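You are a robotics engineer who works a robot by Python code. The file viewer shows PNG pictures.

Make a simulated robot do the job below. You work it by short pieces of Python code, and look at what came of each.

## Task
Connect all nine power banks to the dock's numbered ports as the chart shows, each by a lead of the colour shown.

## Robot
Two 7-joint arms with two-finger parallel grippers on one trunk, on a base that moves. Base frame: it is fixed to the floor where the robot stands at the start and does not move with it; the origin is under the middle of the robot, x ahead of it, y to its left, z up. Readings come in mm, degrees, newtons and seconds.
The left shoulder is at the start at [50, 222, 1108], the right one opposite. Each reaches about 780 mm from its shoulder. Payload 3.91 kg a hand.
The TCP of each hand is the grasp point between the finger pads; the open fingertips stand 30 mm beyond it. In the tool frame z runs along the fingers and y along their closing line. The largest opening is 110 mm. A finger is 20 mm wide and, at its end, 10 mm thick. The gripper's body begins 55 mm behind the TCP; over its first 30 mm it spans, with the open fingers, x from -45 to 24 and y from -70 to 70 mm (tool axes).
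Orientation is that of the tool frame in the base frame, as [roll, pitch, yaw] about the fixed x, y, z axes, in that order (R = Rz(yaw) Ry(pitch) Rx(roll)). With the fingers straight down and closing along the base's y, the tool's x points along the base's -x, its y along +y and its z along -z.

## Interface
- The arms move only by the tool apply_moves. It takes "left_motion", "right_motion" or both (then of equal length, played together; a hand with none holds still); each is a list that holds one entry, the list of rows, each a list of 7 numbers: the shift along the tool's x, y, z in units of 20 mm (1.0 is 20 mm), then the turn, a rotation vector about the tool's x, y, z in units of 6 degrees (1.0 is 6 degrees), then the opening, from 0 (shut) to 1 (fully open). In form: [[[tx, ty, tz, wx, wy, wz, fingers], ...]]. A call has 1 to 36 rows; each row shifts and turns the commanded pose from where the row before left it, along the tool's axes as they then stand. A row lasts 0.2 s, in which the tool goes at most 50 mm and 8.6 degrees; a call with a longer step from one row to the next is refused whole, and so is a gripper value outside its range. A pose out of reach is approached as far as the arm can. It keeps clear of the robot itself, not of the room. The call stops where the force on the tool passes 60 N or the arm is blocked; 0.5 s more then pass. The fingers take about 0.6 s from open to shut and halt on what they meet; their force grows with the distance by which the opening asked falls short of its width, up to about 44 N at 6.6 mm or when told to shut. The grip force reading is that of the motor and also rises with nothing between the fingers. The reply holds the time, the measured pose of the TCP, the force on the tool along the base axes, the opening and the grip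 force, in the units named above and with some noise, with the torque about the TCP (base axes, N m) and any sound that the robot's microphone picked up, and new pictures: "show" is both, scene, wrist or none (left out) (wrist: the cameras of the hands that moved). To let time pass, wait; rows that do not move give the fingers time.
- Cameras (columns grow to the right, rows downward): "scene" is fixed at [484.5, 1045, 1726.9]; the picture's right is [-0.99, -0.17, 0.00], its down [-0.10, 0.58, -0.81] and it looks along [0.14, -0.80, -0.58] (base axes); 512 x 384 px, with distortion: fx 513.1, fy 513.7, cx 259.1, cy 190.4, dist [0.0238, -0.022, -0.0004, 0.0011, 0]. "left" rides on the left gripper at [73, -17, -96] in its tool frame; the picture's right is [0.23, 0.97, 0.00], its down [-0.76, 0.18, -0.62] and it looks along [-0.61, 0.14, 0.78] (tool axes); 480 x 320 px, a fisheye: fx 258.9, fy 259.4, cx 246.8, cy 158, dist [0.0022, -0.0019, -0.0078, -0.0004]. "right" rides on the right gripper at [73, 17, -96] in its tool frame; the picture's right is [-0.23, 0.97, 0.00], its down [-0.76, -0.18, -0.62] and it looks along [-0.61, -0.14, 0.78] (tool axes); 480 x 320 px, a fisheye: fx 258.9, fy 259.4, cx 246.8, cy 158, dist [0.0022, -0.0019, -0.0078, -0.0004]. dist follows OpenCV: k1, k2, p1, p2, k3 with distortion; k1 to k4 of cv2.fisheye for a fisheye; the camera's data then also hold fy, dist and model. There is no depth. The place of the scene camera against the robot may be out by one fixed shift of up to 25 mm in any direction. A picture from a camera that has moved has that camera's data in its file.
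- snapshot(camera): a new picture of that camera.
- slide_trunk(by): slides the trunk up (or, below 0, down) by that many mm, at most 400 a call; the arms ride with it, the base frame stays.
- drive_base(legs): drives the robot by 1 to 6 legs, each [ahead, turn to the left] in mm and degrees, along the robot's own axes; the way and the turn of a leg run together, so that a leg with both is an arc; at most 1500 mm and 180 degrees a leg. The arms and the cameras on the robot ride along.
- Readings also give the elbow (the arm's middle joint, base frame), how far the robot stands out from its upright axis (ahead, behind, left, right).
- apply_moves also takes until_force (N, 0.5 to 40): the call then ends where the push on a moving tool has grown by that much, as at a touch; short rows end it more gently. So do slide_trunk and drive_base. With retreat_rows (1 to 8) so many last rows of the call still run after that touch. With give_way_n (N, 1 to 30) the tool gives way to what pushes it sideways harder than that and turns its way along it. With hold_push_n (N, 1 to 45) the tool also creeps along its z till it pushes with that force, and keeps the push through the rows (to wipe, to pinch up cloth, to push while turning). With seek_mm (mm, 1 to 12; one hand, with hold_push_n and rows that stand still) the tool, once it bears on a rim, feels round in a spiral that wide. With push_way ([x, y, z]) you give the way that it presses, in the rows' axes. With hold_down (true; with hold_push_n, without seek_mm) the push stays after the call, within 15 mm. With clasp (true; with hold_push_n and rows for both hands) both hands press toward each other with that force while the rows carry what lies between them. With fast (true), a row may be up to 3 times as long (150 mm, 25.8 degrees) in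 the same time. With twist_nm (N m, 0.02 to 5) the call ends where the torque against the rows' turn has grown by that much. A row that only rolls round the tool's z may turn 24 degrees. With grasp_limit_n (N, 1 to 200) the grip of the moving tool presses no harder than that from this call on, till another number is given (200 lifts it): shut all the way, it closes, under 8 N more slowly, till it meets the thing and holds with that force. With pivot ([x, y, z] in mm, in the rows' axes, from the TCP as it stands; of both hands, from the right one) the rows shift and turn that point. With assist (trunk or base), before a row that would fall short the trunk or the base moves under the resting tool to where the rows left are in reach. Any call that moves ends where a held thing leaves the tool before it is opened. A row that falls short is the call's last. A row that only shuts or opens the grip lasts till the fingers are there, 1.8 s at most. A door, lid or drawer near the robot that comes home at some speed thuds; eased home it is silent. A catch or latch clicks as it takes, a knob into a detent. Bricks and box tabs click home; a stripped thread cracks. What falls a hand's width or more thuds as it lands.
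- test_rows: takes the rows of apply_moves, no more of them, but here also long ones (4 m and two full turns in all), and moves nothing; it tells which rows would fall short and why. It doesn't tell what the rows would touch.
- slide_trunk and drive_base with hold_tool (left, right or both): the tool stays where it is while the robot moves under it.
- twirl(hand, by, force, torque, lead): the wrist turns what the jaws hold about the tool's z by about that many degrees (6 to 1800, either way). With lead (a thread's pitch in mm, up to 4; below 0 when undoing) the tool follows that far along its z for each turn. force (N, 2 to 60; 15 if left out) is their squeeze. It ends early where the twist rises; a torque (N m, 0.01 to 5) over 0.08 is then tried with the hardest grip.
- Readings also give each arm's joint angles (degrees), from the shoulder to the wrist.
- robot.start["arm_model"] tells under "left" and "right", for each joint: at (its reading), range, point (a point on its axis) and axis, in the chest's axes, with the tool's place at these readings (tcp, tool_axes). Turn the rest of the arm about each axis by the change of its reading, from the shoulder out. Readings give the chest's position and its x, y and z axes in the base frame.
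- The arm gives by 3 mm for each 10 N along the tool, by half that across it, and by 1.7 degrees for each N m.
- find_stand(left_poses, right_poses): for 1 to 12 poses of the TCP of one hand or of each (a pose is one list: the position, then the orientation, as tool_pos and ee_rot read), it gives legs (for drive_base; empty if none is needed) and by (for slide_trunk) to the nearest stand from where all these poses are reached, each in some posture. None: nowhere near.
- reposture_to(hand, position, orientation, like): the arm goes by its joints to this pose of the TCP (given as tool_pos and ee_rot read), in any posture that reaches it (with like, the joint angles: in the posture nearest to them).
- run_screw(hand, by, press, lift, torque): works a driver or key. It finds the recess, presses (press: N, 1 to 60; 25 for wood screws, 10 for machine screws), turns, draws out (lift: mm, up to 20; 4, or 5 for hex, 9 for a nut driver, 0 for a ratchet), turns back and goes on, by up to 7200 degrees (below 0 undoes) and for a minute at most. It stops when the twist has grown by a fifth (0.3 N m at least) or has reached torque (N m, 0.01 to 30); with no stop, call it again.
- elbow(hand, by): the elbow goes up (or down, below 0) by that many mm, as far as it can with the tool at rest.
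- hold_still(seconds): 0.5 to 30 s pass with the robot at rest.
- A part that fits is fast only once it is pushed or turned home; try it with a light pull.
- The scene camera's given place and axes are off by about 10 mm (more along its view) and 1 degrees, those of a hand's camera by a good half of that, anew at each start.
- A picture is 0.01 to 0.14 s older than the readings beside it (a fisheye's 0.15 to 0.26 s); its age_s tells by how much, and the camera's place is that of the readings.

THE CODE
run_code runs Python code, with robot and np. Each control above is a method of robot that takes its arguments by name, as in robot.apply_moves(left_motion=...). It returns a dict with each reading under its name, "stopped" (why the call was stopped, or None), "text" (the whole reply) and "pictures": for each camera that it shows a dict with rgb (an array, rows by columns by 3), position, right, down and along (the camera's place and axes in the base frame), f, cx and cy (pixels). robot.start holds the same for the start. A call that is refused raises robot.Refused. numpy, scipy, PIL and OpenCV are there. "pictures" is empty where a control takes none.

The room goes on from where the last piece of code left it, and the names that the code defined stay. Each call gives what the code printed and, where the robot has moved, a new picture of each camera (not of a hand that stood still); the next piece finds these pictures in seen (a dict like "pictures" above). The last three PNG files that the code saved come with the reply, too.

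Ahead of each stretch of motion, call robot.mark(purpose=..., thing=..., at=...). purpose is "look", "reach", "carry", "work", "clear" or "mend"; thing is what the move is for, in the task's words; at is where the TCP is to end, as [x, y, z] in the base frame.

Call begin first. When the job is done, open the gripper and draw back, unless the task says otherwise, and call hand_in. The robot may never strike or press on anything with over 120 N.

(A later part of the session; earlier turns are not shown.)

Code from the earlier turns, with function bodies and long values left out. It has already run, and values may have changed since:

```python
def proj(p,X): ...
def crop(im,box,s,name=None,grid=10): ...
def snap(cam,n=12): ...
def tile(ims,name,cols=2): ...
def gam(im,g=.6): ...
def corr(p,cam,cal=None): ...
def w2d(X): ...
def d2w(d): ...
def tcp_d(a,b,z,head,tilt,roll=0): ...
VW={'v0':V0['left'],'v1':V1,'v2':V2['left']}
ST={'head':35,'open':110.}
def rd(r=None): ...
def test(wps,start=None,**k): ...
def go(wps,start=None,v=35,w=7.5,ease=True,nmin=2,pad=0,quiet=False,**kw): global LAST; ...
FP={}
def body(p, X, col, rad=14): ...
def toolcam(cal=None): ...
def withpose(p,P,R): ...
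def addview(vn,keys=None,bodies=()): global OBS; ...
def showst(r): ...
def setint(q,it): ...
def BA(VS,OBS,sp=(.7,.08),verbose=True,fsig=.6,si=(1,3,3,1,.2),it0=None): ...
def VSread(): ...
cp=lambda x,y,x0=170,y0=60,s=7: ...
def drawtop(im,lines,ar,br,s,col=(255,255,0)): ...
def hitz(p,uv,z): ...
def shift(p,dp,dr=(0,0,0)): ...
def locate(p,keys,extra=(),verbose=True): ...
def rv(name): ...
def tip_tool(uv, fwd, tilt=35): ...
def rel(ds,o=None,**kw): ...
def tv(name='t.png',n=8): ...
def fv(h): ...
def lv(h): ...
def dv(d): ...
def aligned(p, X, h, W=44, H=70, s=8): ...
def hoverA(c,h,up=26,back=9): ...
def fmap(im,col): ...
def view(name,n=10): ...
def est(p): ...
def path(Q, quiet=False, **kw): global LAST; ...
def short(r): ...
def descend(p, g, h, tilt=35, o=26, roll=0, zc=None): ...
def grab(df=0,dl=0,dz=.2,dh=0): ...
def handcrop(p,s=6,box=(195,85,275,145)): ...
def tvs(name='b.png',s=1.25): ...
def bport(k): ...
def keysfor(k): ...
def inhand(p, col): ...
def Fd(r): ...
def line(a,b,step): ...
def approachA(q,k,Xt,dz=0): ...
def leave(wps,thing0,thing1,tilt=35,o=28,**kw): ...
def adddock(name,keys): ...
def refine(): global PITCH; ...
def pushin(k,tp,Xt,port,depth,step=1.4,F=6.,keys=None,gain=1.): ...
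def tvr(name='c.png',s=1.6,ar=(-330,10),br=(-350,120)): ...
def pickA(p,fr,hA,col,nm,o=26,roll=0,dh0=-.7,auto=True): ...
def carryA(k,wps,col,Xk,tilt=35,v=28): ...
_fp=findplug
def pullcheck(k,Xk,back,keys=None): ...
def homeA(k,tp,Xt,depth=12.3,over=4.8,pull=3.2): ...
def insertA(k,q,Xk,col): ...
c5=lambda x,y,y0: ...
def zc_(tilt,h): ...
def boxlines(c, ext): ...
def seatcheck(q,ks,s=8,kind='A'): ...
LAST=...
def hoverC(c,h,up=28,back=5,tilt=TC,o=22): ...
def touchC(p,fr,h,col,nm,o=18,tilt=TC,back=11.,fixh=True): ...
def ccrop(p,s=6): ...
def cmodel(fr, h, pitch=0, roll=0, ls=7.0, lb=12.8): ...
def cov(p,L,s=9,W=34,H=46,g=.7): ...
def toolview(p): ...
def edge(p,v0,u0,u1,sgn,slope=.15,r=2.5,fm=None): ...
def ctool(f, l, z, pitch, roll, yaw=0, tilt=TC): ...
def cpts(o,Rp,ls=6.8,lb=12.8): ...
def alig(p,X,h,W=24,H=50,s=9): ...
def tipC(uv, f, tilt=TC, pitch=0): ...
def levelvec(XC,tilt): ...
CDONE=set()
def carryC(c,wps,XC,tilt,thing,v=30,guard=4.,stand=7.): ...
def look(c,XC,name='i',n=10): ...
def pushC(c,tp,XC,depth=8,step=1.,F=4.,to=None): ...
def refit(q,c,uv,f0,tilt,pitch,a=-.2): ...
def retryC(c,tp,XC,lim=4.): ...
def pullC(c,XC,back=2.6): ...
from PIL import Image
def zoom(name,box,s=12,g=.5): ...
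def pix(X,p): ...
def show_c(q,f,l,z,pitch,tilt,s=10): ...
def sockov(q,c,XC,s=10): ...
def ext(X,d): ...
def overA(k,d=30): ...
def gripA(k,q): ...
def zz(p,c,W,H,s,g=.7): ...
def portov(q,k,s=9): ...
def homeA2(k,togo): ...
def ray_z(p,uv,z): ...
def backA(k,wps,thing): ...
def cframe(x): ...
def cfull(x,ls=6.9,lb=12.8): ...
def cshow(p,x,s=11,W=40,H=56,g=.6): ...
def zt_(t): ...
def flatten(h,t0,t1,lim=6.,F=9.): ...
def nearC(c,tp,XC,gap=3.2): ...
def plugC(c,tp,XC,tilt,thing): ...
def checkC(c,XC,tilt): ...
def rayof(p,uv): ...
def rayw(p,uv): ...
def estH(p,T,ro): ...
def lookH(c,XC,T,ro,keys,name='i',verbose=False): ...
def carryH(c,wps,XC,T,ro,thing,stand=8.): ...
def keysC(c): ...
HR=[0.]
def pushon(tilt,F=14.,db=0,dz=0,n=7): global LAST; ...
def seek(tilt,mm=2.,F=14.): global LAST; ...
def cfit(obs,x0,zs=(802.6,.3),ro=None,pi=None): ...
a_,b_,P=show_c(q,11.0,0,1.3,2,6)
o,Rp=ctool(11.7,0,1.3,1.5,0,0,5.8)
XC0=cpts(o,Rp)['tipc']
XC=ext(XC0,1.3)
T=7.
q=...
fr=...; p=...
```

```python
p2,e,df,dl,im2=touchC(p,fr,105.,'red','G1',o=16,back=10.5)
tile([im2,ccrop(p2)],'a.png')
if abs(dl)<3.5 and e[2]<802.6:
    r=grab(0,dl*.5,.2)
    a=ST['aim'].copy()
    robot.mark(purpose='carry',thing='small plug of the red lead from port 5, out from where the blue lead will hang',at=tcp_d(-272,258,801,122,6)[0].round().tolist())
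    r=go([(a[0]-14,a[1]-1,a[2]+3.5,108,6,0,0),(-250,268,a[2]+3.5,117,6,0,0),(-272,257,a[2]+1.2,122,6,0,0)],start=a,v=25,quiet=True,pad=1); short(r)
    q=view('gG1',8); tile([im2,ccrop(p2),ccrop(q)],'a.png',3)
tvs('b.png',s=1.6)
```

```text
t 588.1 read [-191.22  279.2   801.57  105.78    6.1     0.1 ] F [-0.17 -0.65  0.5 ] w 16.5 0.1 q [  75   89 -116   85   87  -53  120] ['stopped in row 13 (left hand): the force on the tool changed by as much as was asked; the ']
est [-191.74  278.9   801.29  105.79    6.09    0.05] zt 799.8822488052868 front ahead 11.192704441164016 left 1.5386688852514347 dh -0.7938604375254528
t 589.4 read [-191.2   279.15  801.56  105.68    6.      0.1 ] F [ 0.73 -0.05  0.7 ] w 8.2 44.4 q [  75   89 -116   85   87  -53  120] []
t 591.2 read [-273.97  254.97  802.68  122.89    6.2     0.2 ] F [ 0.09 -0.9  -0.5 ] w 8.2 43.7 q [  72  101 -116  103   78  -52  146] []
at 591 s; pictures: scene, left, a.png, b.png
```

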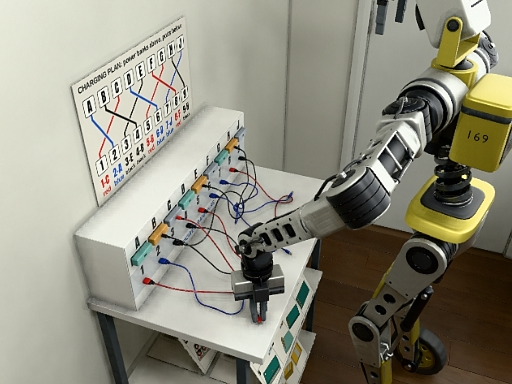

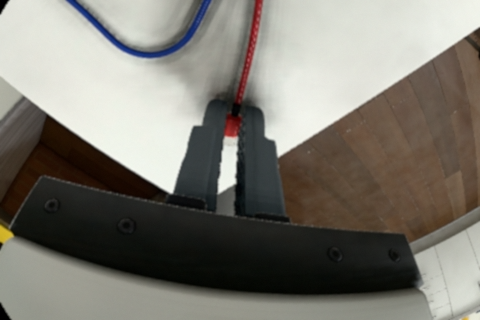

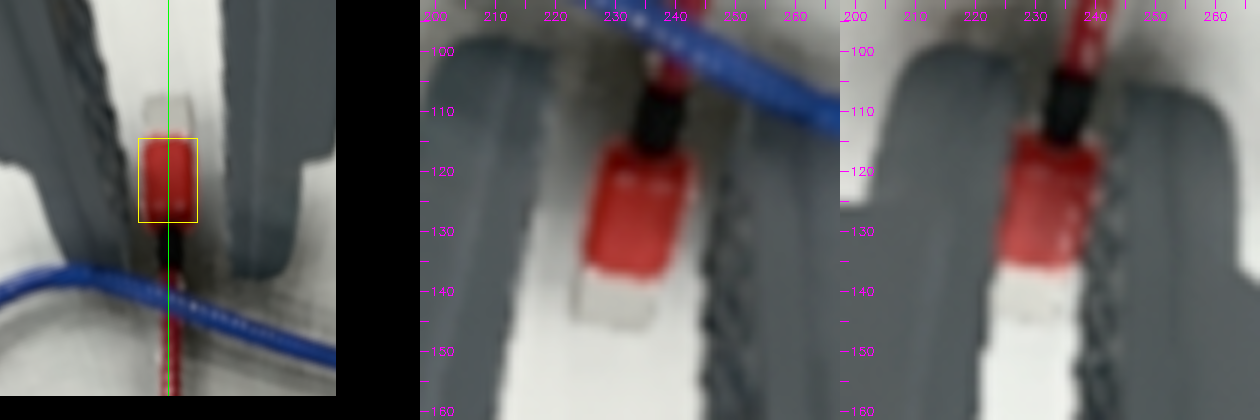

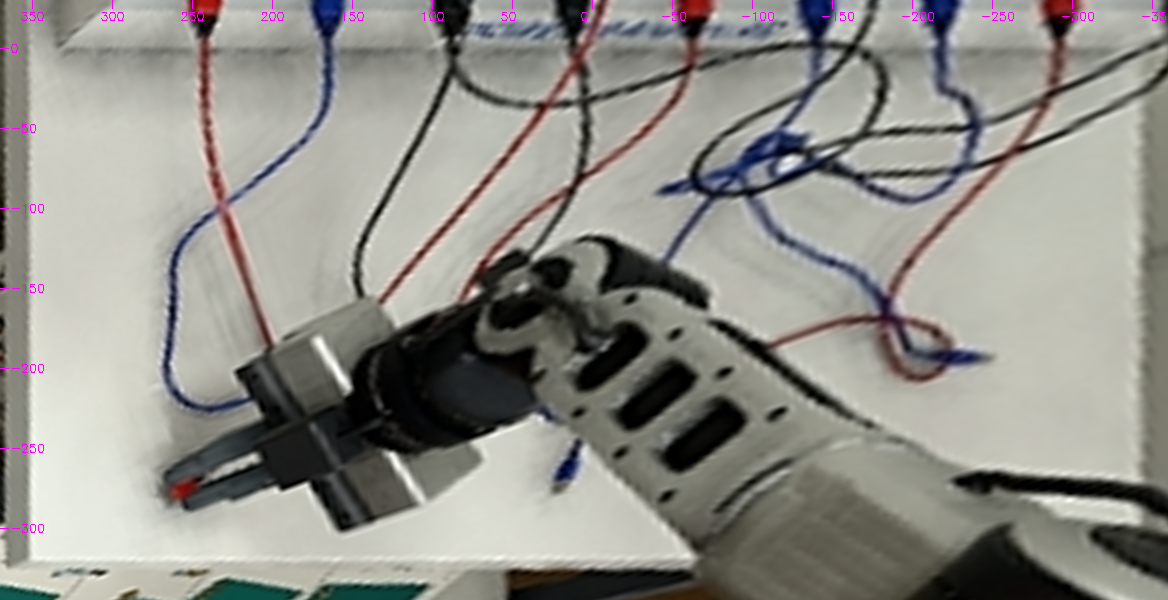

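```python
a=ST['aim'].copy()
w=hoverC((-231,21),-104,back=7,tilt=6)
wps=[(a[0]+2,a[1]-3,835,121,6,0,18),(-272,190,868,60,3,0,20),(-255,100,872,-30,3,0,20),(-234,42,850,-92,6,0,22),w]
t=test(wps,start=a)
if 'every row' in t['text']:
    robot.mark(purpose='clear',thing='small plug of the red lead from port 5',at=tcp_d(*wps[0][:6])[0].round().tolist())
    path([(*a,13),(*a,17)],quiet=True)
    robot.mark(purpose='reach',thing='small plug of the blue lead from port 2',at=tcp_d(*w[:6])[0].round().tolist())
    r=go(wps,start=ST['aim'],w=8.2,pad=0,quiet=True); short(r)
    p=view('hA',16); fr,h,w_,im=_fp(p,np.array([-232.5,15.]),-104,'blue','C'); print(fr,h,w_)
    tile([im,crop(gam(p['rgb'],.6),(185,60,275,150),7,grid=5)],'a.png')
    tvs('b.png',s=1.6)
```

```text
33 rows every row is in reach
t 598.6 read [-227.68   29.71  829.96 -103.36    6.     -0.3 ] F [0.19 0.55 0.  ] w 21.1 0.1 q [ 62  80 -97 118  73 -58 -48] []
[-231.94   13.38  805.  ] -108.7636416907262 8.8
at 599 s; pictures: scene, left, a.png, b.png
```

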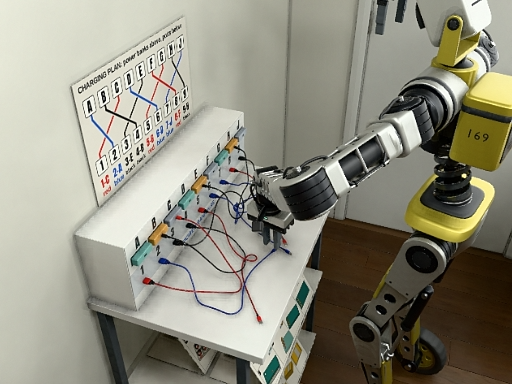

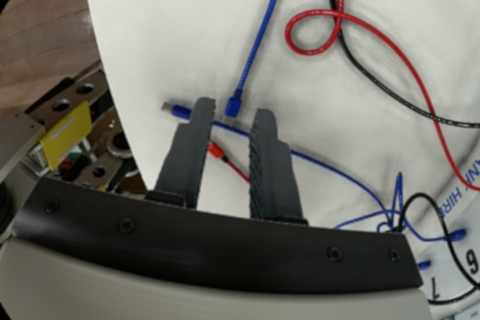

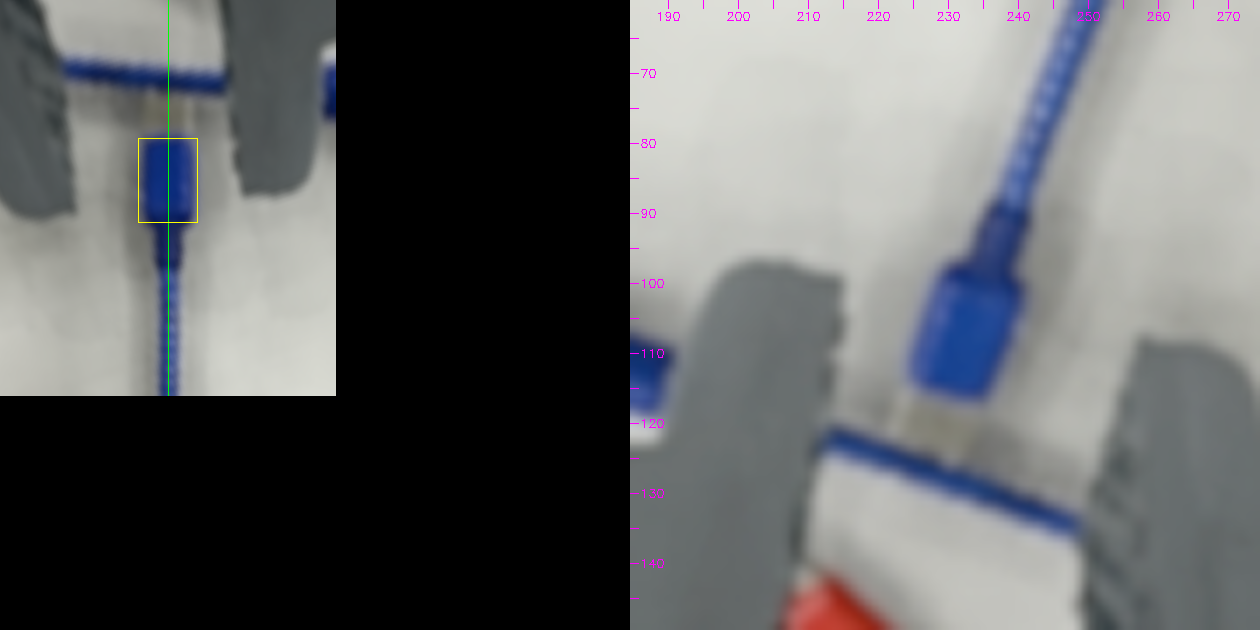

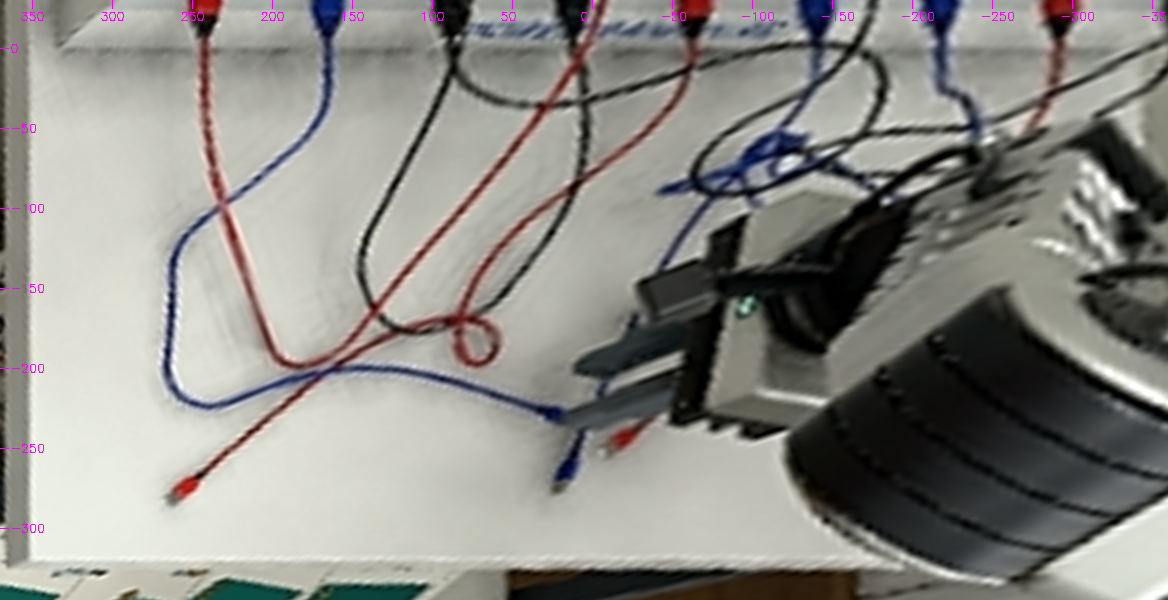

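```python
p2,e,df,dl,im2=touchC(p,fr,-108.5,'blue','A1',o=16,back=11.5)
ims=[im2,ccrop(p2)]
if abs(dl)<3.5 and e[2]<802.6 and 10.2<df<13.5:
    r=grab(0,dl*.5,.2); q=view('gA',16); print(est(q))
    a_,b_,P=show_c(q,df,0,1.3,0,6); ims+=[a_,b_]
tile(ims,'a.png',4)
```

```text
t 601.4 read [-229.41   25.01  801.06 -107.56    5.9    -0.3 ] F [-0.26  0.25  1.5 ] w 16.0 0.0 q [  66   77 -106  115   72  -54  -50] ['stopped in row 11 (left hand): the force on the tool changed by as much as was asked; the ']
est [-229.42   24.33  800.57 -107.57    5.91   -0.3 ] zt 799.1621064411069 front ahead 12.125159157930817 left -0.16064786267059897 dh -0.9264442247722826
t 602.5 read [-229.41   25.01  801.06 -107.56    5.9    -0.3 ] F [-0.83  0.54  0.7 ] w 8.0 43.7 q [  66   77 -106  115   72  -54  -50] []
[-229.43   24.28  800.57 -107.58    5.91   -0.31]
{'tip': array([226.3, 145. ]), 'front': array([228.2, 137.9]), 'rear': array([232.1, 121.9]), 'rel': array([235.5, 106. ]), 'tipc': array([226.5, 143.7])}
at 603 s; pictures: scene, left, a.png
```

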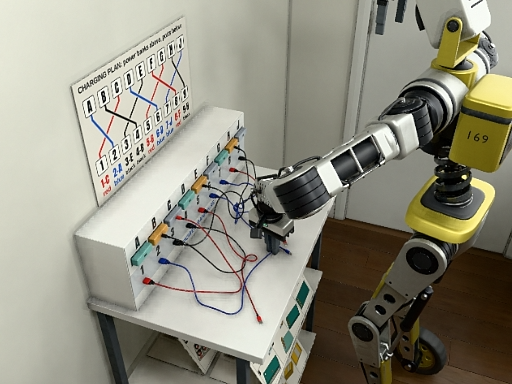

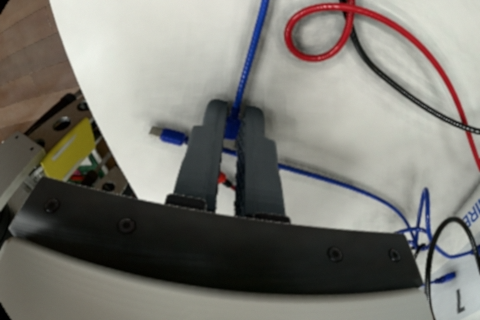

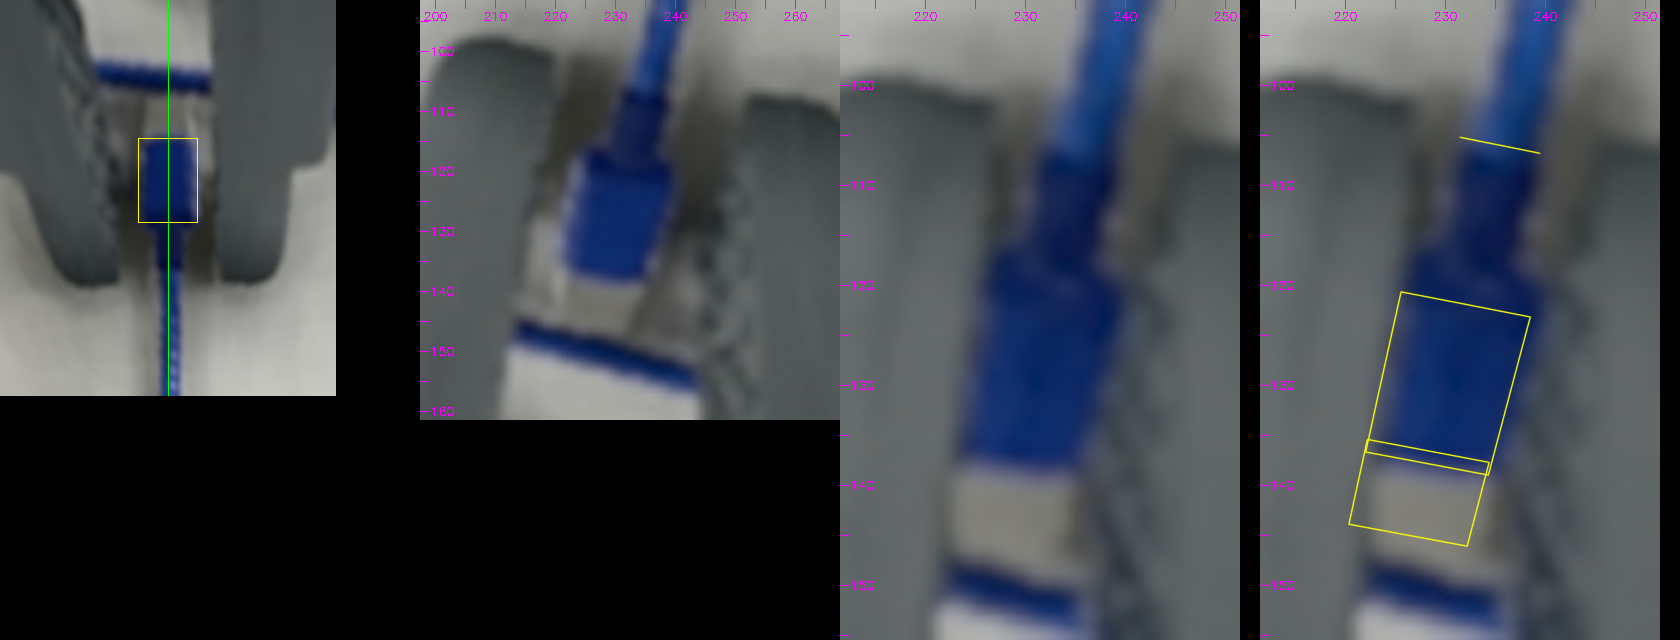

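```python
def plugC(c,tp,XC,tilt,thing):
    robot.mark(purpose='work',thing='%s: press its small plug into bank %s'%(thing,c),at=tcp_d(*(ST['aim']+[15,0,0,0,0,0]))[0].round().tolist())
    if max(abs(tp[1]),abs(tp[2]))>.6: q1,tp=nearC(c,tp,XC)
    q2,tp2,r=pushC(c,tp,XC,depth=5,F=5.5)
    if tp2[0]>0.9:
        F=Fd(r); r=pushon(tilt,15.,db=float(np.clip(F[1]*.15,-.5,.5)),dz=float(np.clip(F[2]*.25,-1,1)),n=11)
        q2,tp2=look(c,XC)
    return q2,tp2,r
o,Rp=ctool(12.5,0,1.3,0,0,0,5.9); XC0=cpts(o,Rp)['tipc']; XC=ext(XC0,.8); T=6.; print(levelvec(XC,T))
a=ST['aim']
q=carryC('A',[(-240,26,828,-108,6,0,0),(-292,75,882,-95,6,0,0),(-288,190,938,-60,6,0,0),(-200,288,962,-22,6,0,0),(-112,291,950,-4,6,0,0)],XC,T,'blue lead from port 2')
if q is not None:
    tp=w2d(q['P']+q['R']@XC)-FP['cA']; print(tp); tvs('b.png',s=1.6)
    ims=sockov(q,'A',XC)
    if np.abs(tp[1:]).max()<5:
        q2,tp2,r=plugC('A',tp,XC,T,'blue lead from port 2'); ims+=sockov(q2,'A',XC)
    tile(ims,'a.png',4)
```

```text
[19.84  0.04  0.74]
22 rows every row is in reach
t 624.8 read [-46.48 287.11 942.56   0.68   5.9    0.1 ] F [-0.27 -0.67  0.6 ] w 8.0 44.1 q [ 74  78 -82  59  91 -76  -3] []
refine cost 56.7 n 378 pitch 72.02 rot [-0.02  0.06  0.18]
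{'cA': [-15.8, 0.5, 944.0], 'cB': [-16.5, -0.4, 944.4], 'cC': [-16.2, 0.0, 944.4], 'cD': [-16.0, 0.2, 944.3], 'cE': [-16.3, 0.7, 944.2], 'cF': [-16.0, 0.3, 944.3], 'cG': [-16.1, 0.4, 944.3], 'cJ': [-16.4, 0.1, 944.4], 'lA': [-0.0, 0.6, 975.4], 'lB': [-0.0, 0.4, 976.4], 'lD': [0.0, 0.7, 976.6], 'n1': [0.4, -0.6, 892.3], 'n2': [0.3, -0.1, 891.7], 'n3': [0.4, -0.4, 891.6], 'n4': [0.3, -0.4, 891.8], 'n5': [0.3, 0.5, 891.8], 'n6': [0.3, 1.0, 891.2], 'n7': [0.5, 0.6, 893.3], 'n8': [0.2, 0.4, 891.4], 'n9': [0.2, -0.2, 891.6]}
locate ['n2', 'n3'] dp [-1.83  1.31 -0.08] [-0.02  0.01  0.02] res [ 0.19 -0.23 -0.18  0.22]
true [-47.59 288.42 942.32   0.76   5.83  -0.  ] tip [-27.76 288.73 943.01] socket [-15.84 288.6  943.96]
[-11.92   0.14  -0.96]
tip rel socket [-3.26  0.46  0.05] hand [ 0.74  5.88 -0.01]
t 627.7 read [-34.74 286.92 943.03   0.88   5.4    0.1 ] F [-1.45  0.1  -0.2 ] w 8.0 43.7 q [ 75  75 -82  54  91 -78  -5] ['stopped in row 7 (left hand): the force on the tool changed by as much as was asked; the c']
tip rel socket [ 0.52  0.04 -0.33] hand [0.9  5.38 0.06]
at 628 s; pictures: scene, left, b.png, a.png
```

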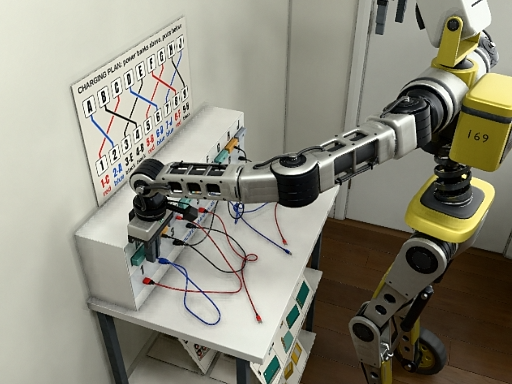

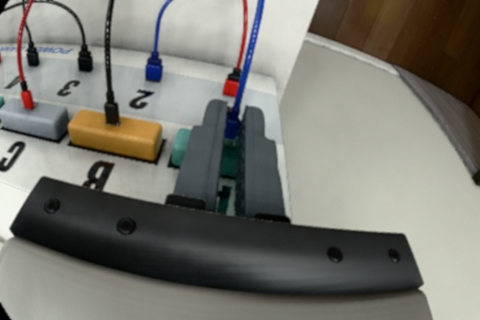

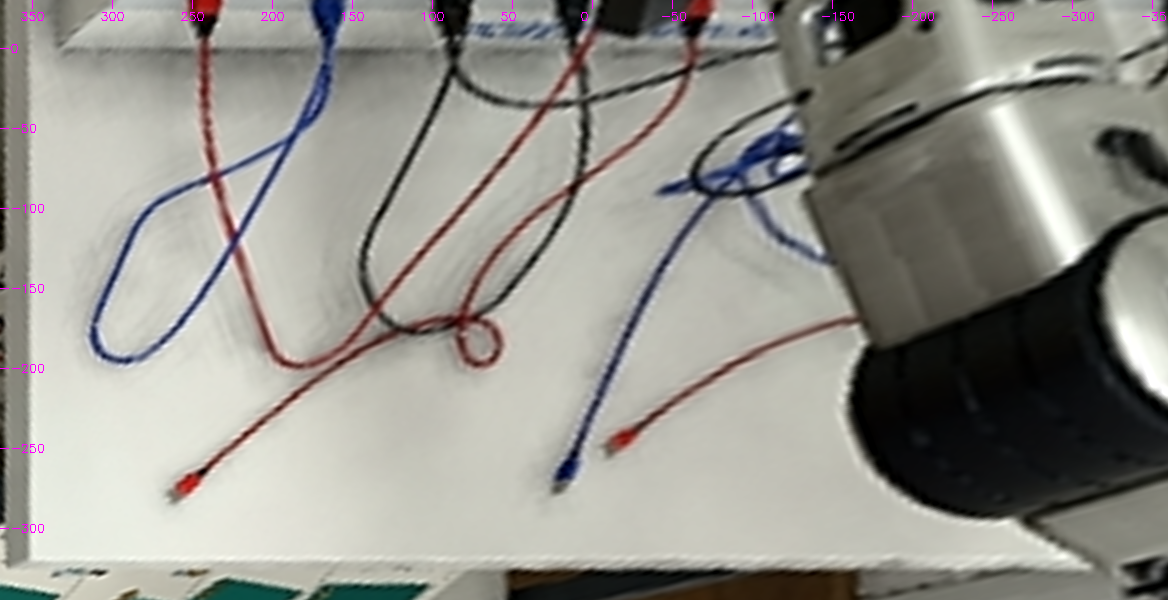

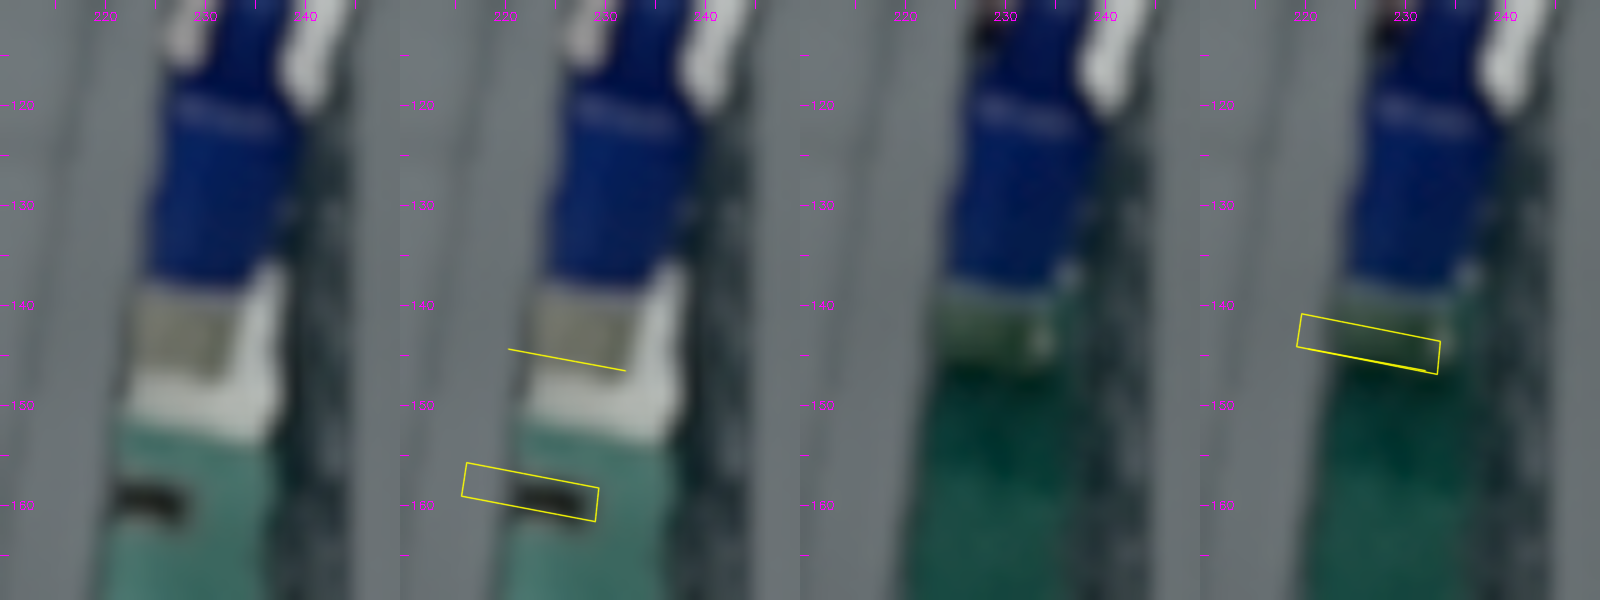

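```python
r=pushon(T,14.,db=-.4,n=9); q2,tp2=look('A',XC); tile(sockov(q2,'A',XC),'a.png')
```

```text
t 629.8 read [-30.2  286.5  942.81   0.68   4.9    0.1 ] F [-9.9  -2.01 -0.5 ] w 8.0 43.6 q [ 75  73 -81  51  90 -78  -6] ['heard: snap']
tip rel socket [ 5.24 -0.31 -0.63] hand [0.71 5.   0.1 ]
at 630 s; pictures: scene, left, a.png
```

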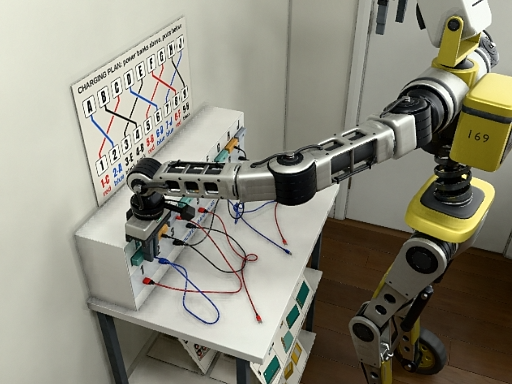

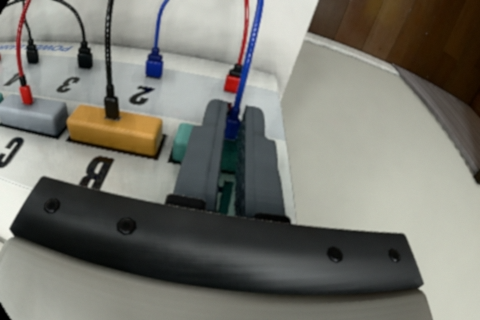

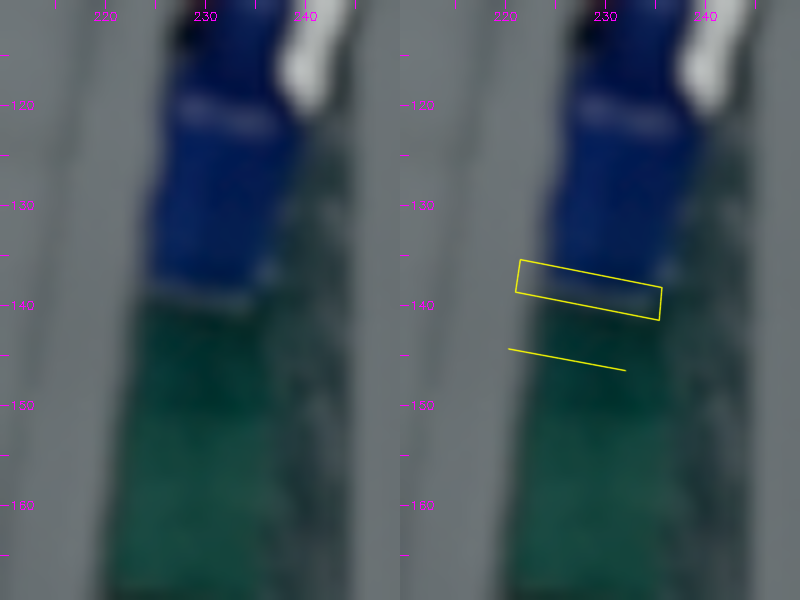

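```python
def checkC(c,XC,tilt):
    F0=Fd(LAST)[0]; d=-F0/2.6; a0=ST['aim'].copy(); z=a0.copy(); z[0]-=d
    path([(*x,0) for x in line(a0,z,2.2)+[z]],quiet=True); F1=Fd(LAST)[0]; k=np.clip((F1-F0)/d,1.5,3.2)
    if F1<2.5: q5,tp5=pullC(c,XC,back=(3.8-F1)/k)
    else: q5,tp5=look(c,XC,'j'); print('pull',F1)
    Fp=Fd(LAST); ST['aim']=np.r_[rd()[:3]-np.array([Fp[0]/k,Fp[1]/3,Fp[2]/3]),0,tilt,HR[0]]; ST['pull']=max(0,Fp[0]/k)
    ok=tp5[0]>5.4
    if ok: CDONE.add(c)
    return ok
r=pushon(T,15.,db=-.3,n=4); q2,tp2=look('A',XC)
if checkC('A',XC,T):
    w=hoverC((-264,15),-199,back=7,tilt=6)
    r=leave([(-120,250,990,-25,6,0,22),(-235,120,940,-100,6,0,22),(-256,25,870,-175,6,0,22),w],'blue lead in bank A','small plug of the blue lead from port 6',tilt=T,o=20,w=8.2)
    if r is not None:
        p=view('hD',16); fr,h,w_,im=_fp(p,np.array([-269.,17.]),-199,'blue','C'); print(fr,h,w_)
        tile([im,crop(gam(p['rgb'],.6),(190,60,275,150),7,grid=5)],'a.png')
        tvs('b.png',s=1.6)
```

```text
t 631.0 read [-29.85 286.51 943.3    0.78   4.6    0.1 ] F [-14.    -2.89  -0.7 ] w 8.0 43.6 q [ 76  72 -81  50  90 -79  -6] []
tip rel socket [ 6.73 -0.18 -0.6 ] hand [0.82 4.63 0.1 ]
t 633.0 read [-28.67 286.85 942.68   0.79   6.2    0.2 ] F [ 5.25  2.25 -1.5 ] w 8.0 43.7 q [ 75  74 -81  54  90 -77  -5] []
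tip rel socket [ 6.49 -0.15 -0.15] hand [0.84 6.24 0.14]
30 rows every row is in reach
t 639.5 read [-251.85    8.53  830.69 -198.42    6.5     0.1 ] F [-0.08 -1.55 -1.1 ] w 21.6 0.0 q [  64   73  -98  121   71  -71 -132] []
[-273.83   15.46  805.  ] -197.448618547044 10.8
at 639 s; pictures: scene, left, a.png, b.png
```

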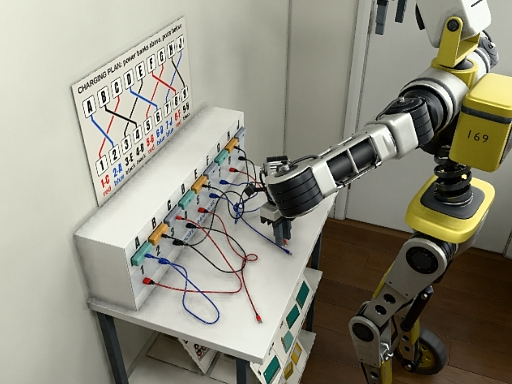

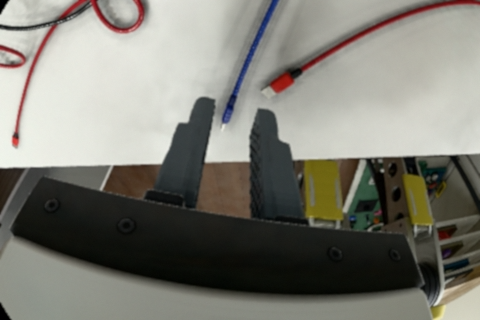

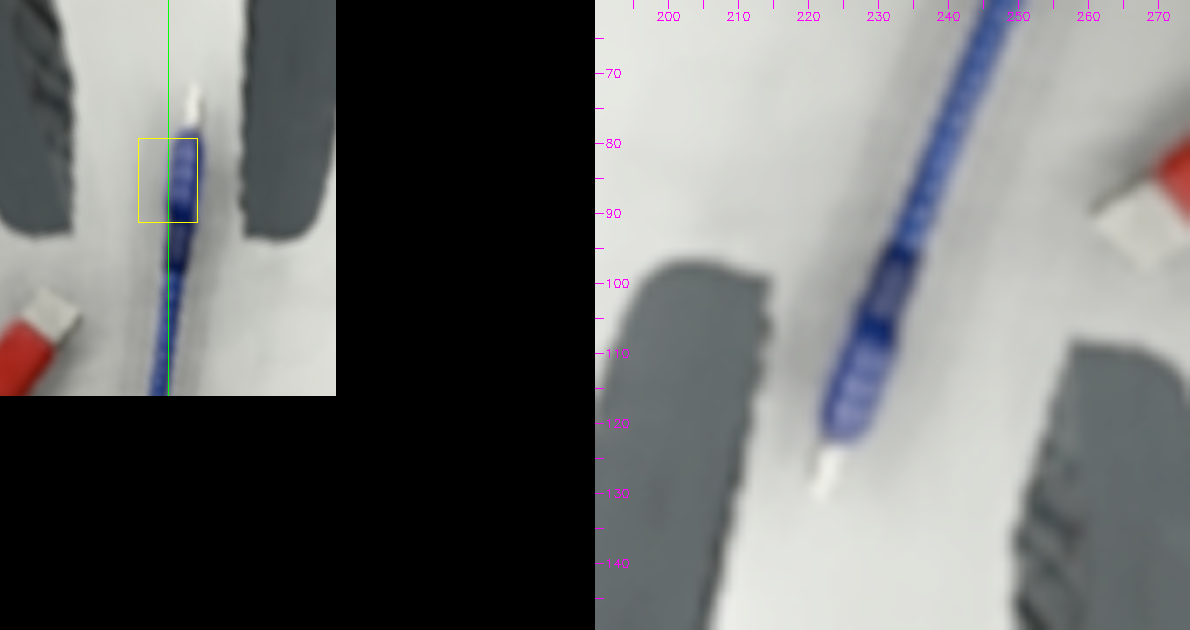

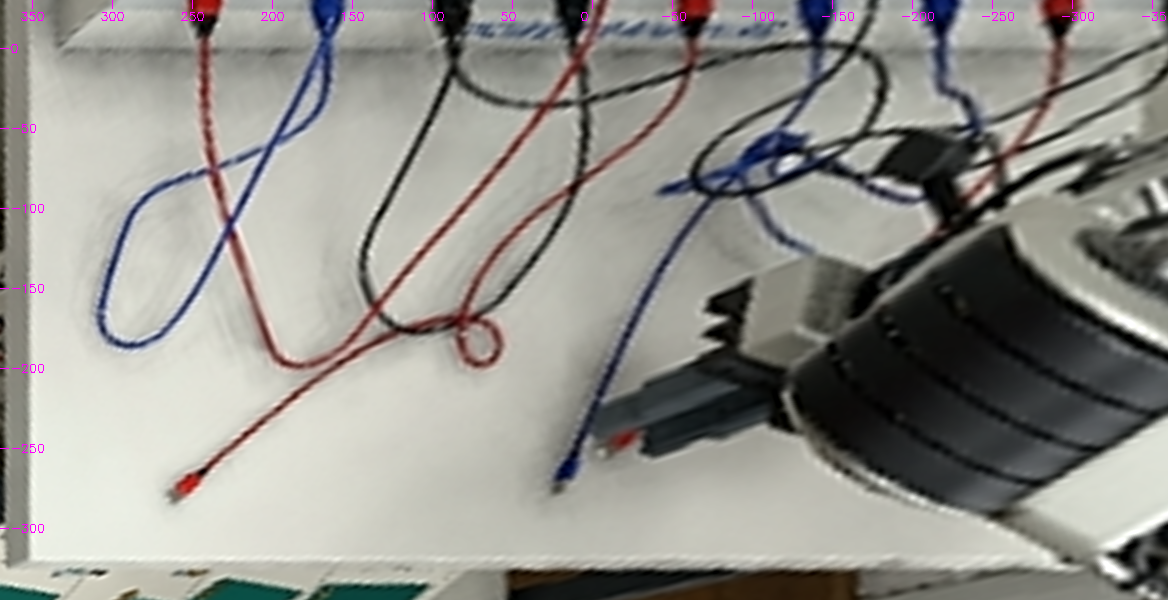

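```python
import inspect
p=rv('hD'); Image.fromarray(p['rgb']).resize((1440,960),Image.LANCZOS).save('a.png')
```

```text
at 639 s; pictures: a.png
```

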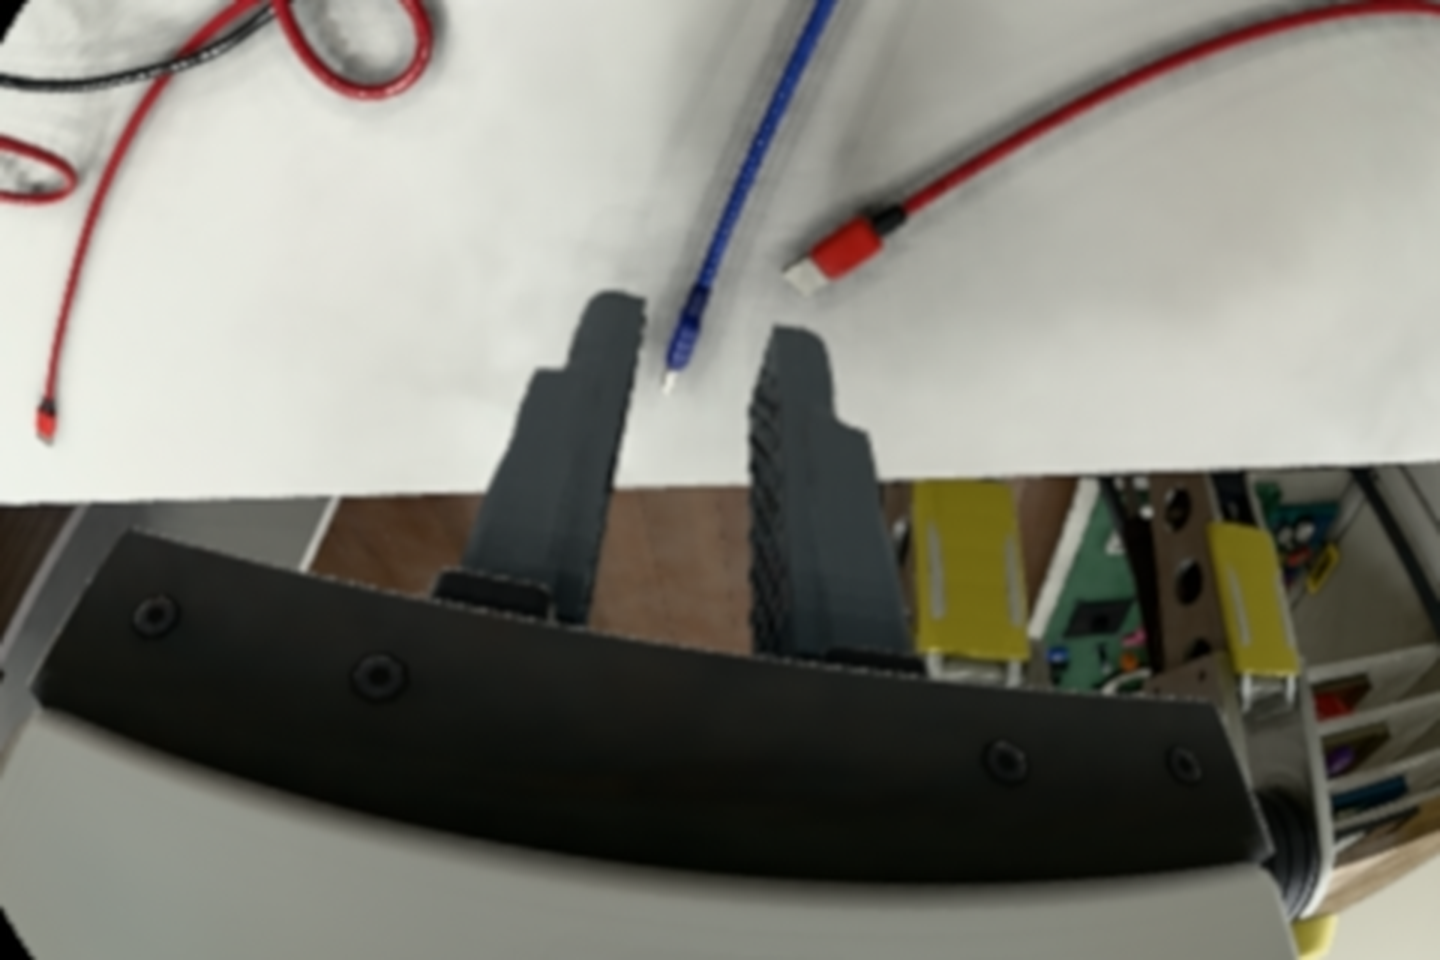

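```python
ps=tvs('b.png',1.6); pr=tvr('c.png')
Image.fromarray(zz(p,(227,113),50,70,12)).save('a.png')
```

```text
at 639 s; pictures: b.png, c.png, a.png
```

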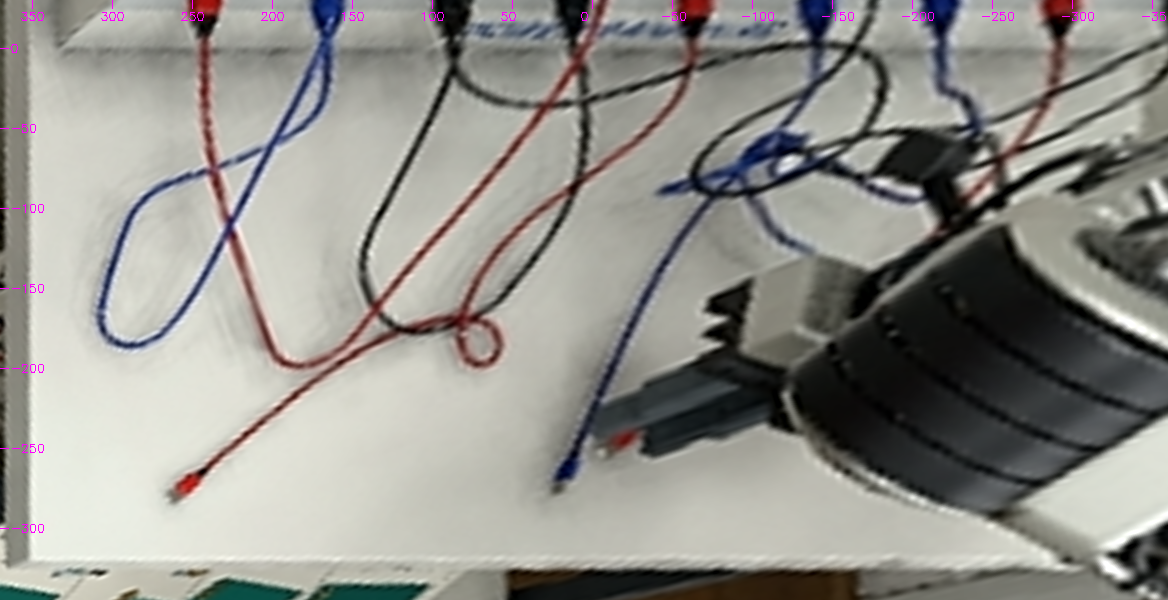

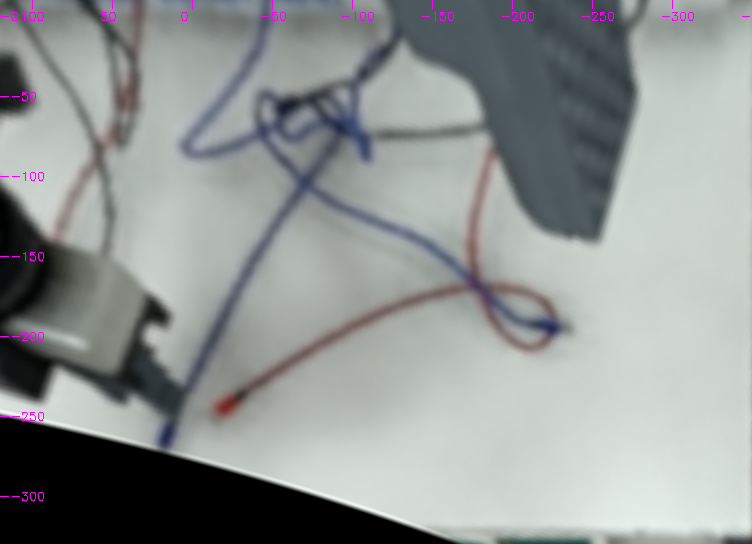

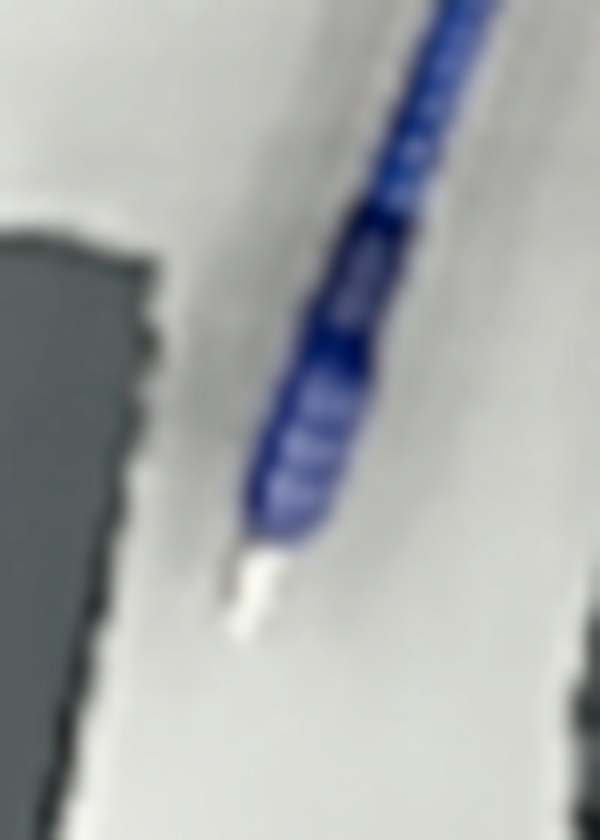

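```python
ps=corr(snap('scene',24),'scene'); pr=corr(snap('right',24),'right')
cs=proj(ps,d2w([-70,-90,815]))[0]; cr=proj(pr,d2w([-70,-80,815]))[0]; print(cs,cr)
Image.fromarray(zz(ps,cs,110,90,10)).save('a.png')
Image.fromarray(zz(pr,cr,130,110,8)).save('b.png')
x=cfit([(p,[((6.9,4.15,0),(221.5,130.5)),((0,4.8,0),(224.7,122.7)),((-20.3,1.5,0),(233.5,95.5))])],np.array([-271,18,804.8,-202,8,90.]),zs=(804.9,.4),ro=(90,3))
ims=cshow(p,x); Image.fromarray(np.hstack([np.array(i) for i in ims])).save('c.png')
print(list(VW.keys())[-20:])
```

```text
[234.93 208.42] [398.64  80.52]
fit [-270.92   18.36  804.89 -204.28   -3.43   89.83] cost 0.4112947826766902
['gB', 'sB', 'hC', 'hC2', 'tC', 'tC2', 'tC3', 'hC3', 'hC4', 'tC5', 'gC', 'sC', 'hG', 'tG1', 'gG1', 'hA', 'tA1', 'gA', 'sA', 'hD']
at 639 s; pictures: a.png, b.png, c.png
```

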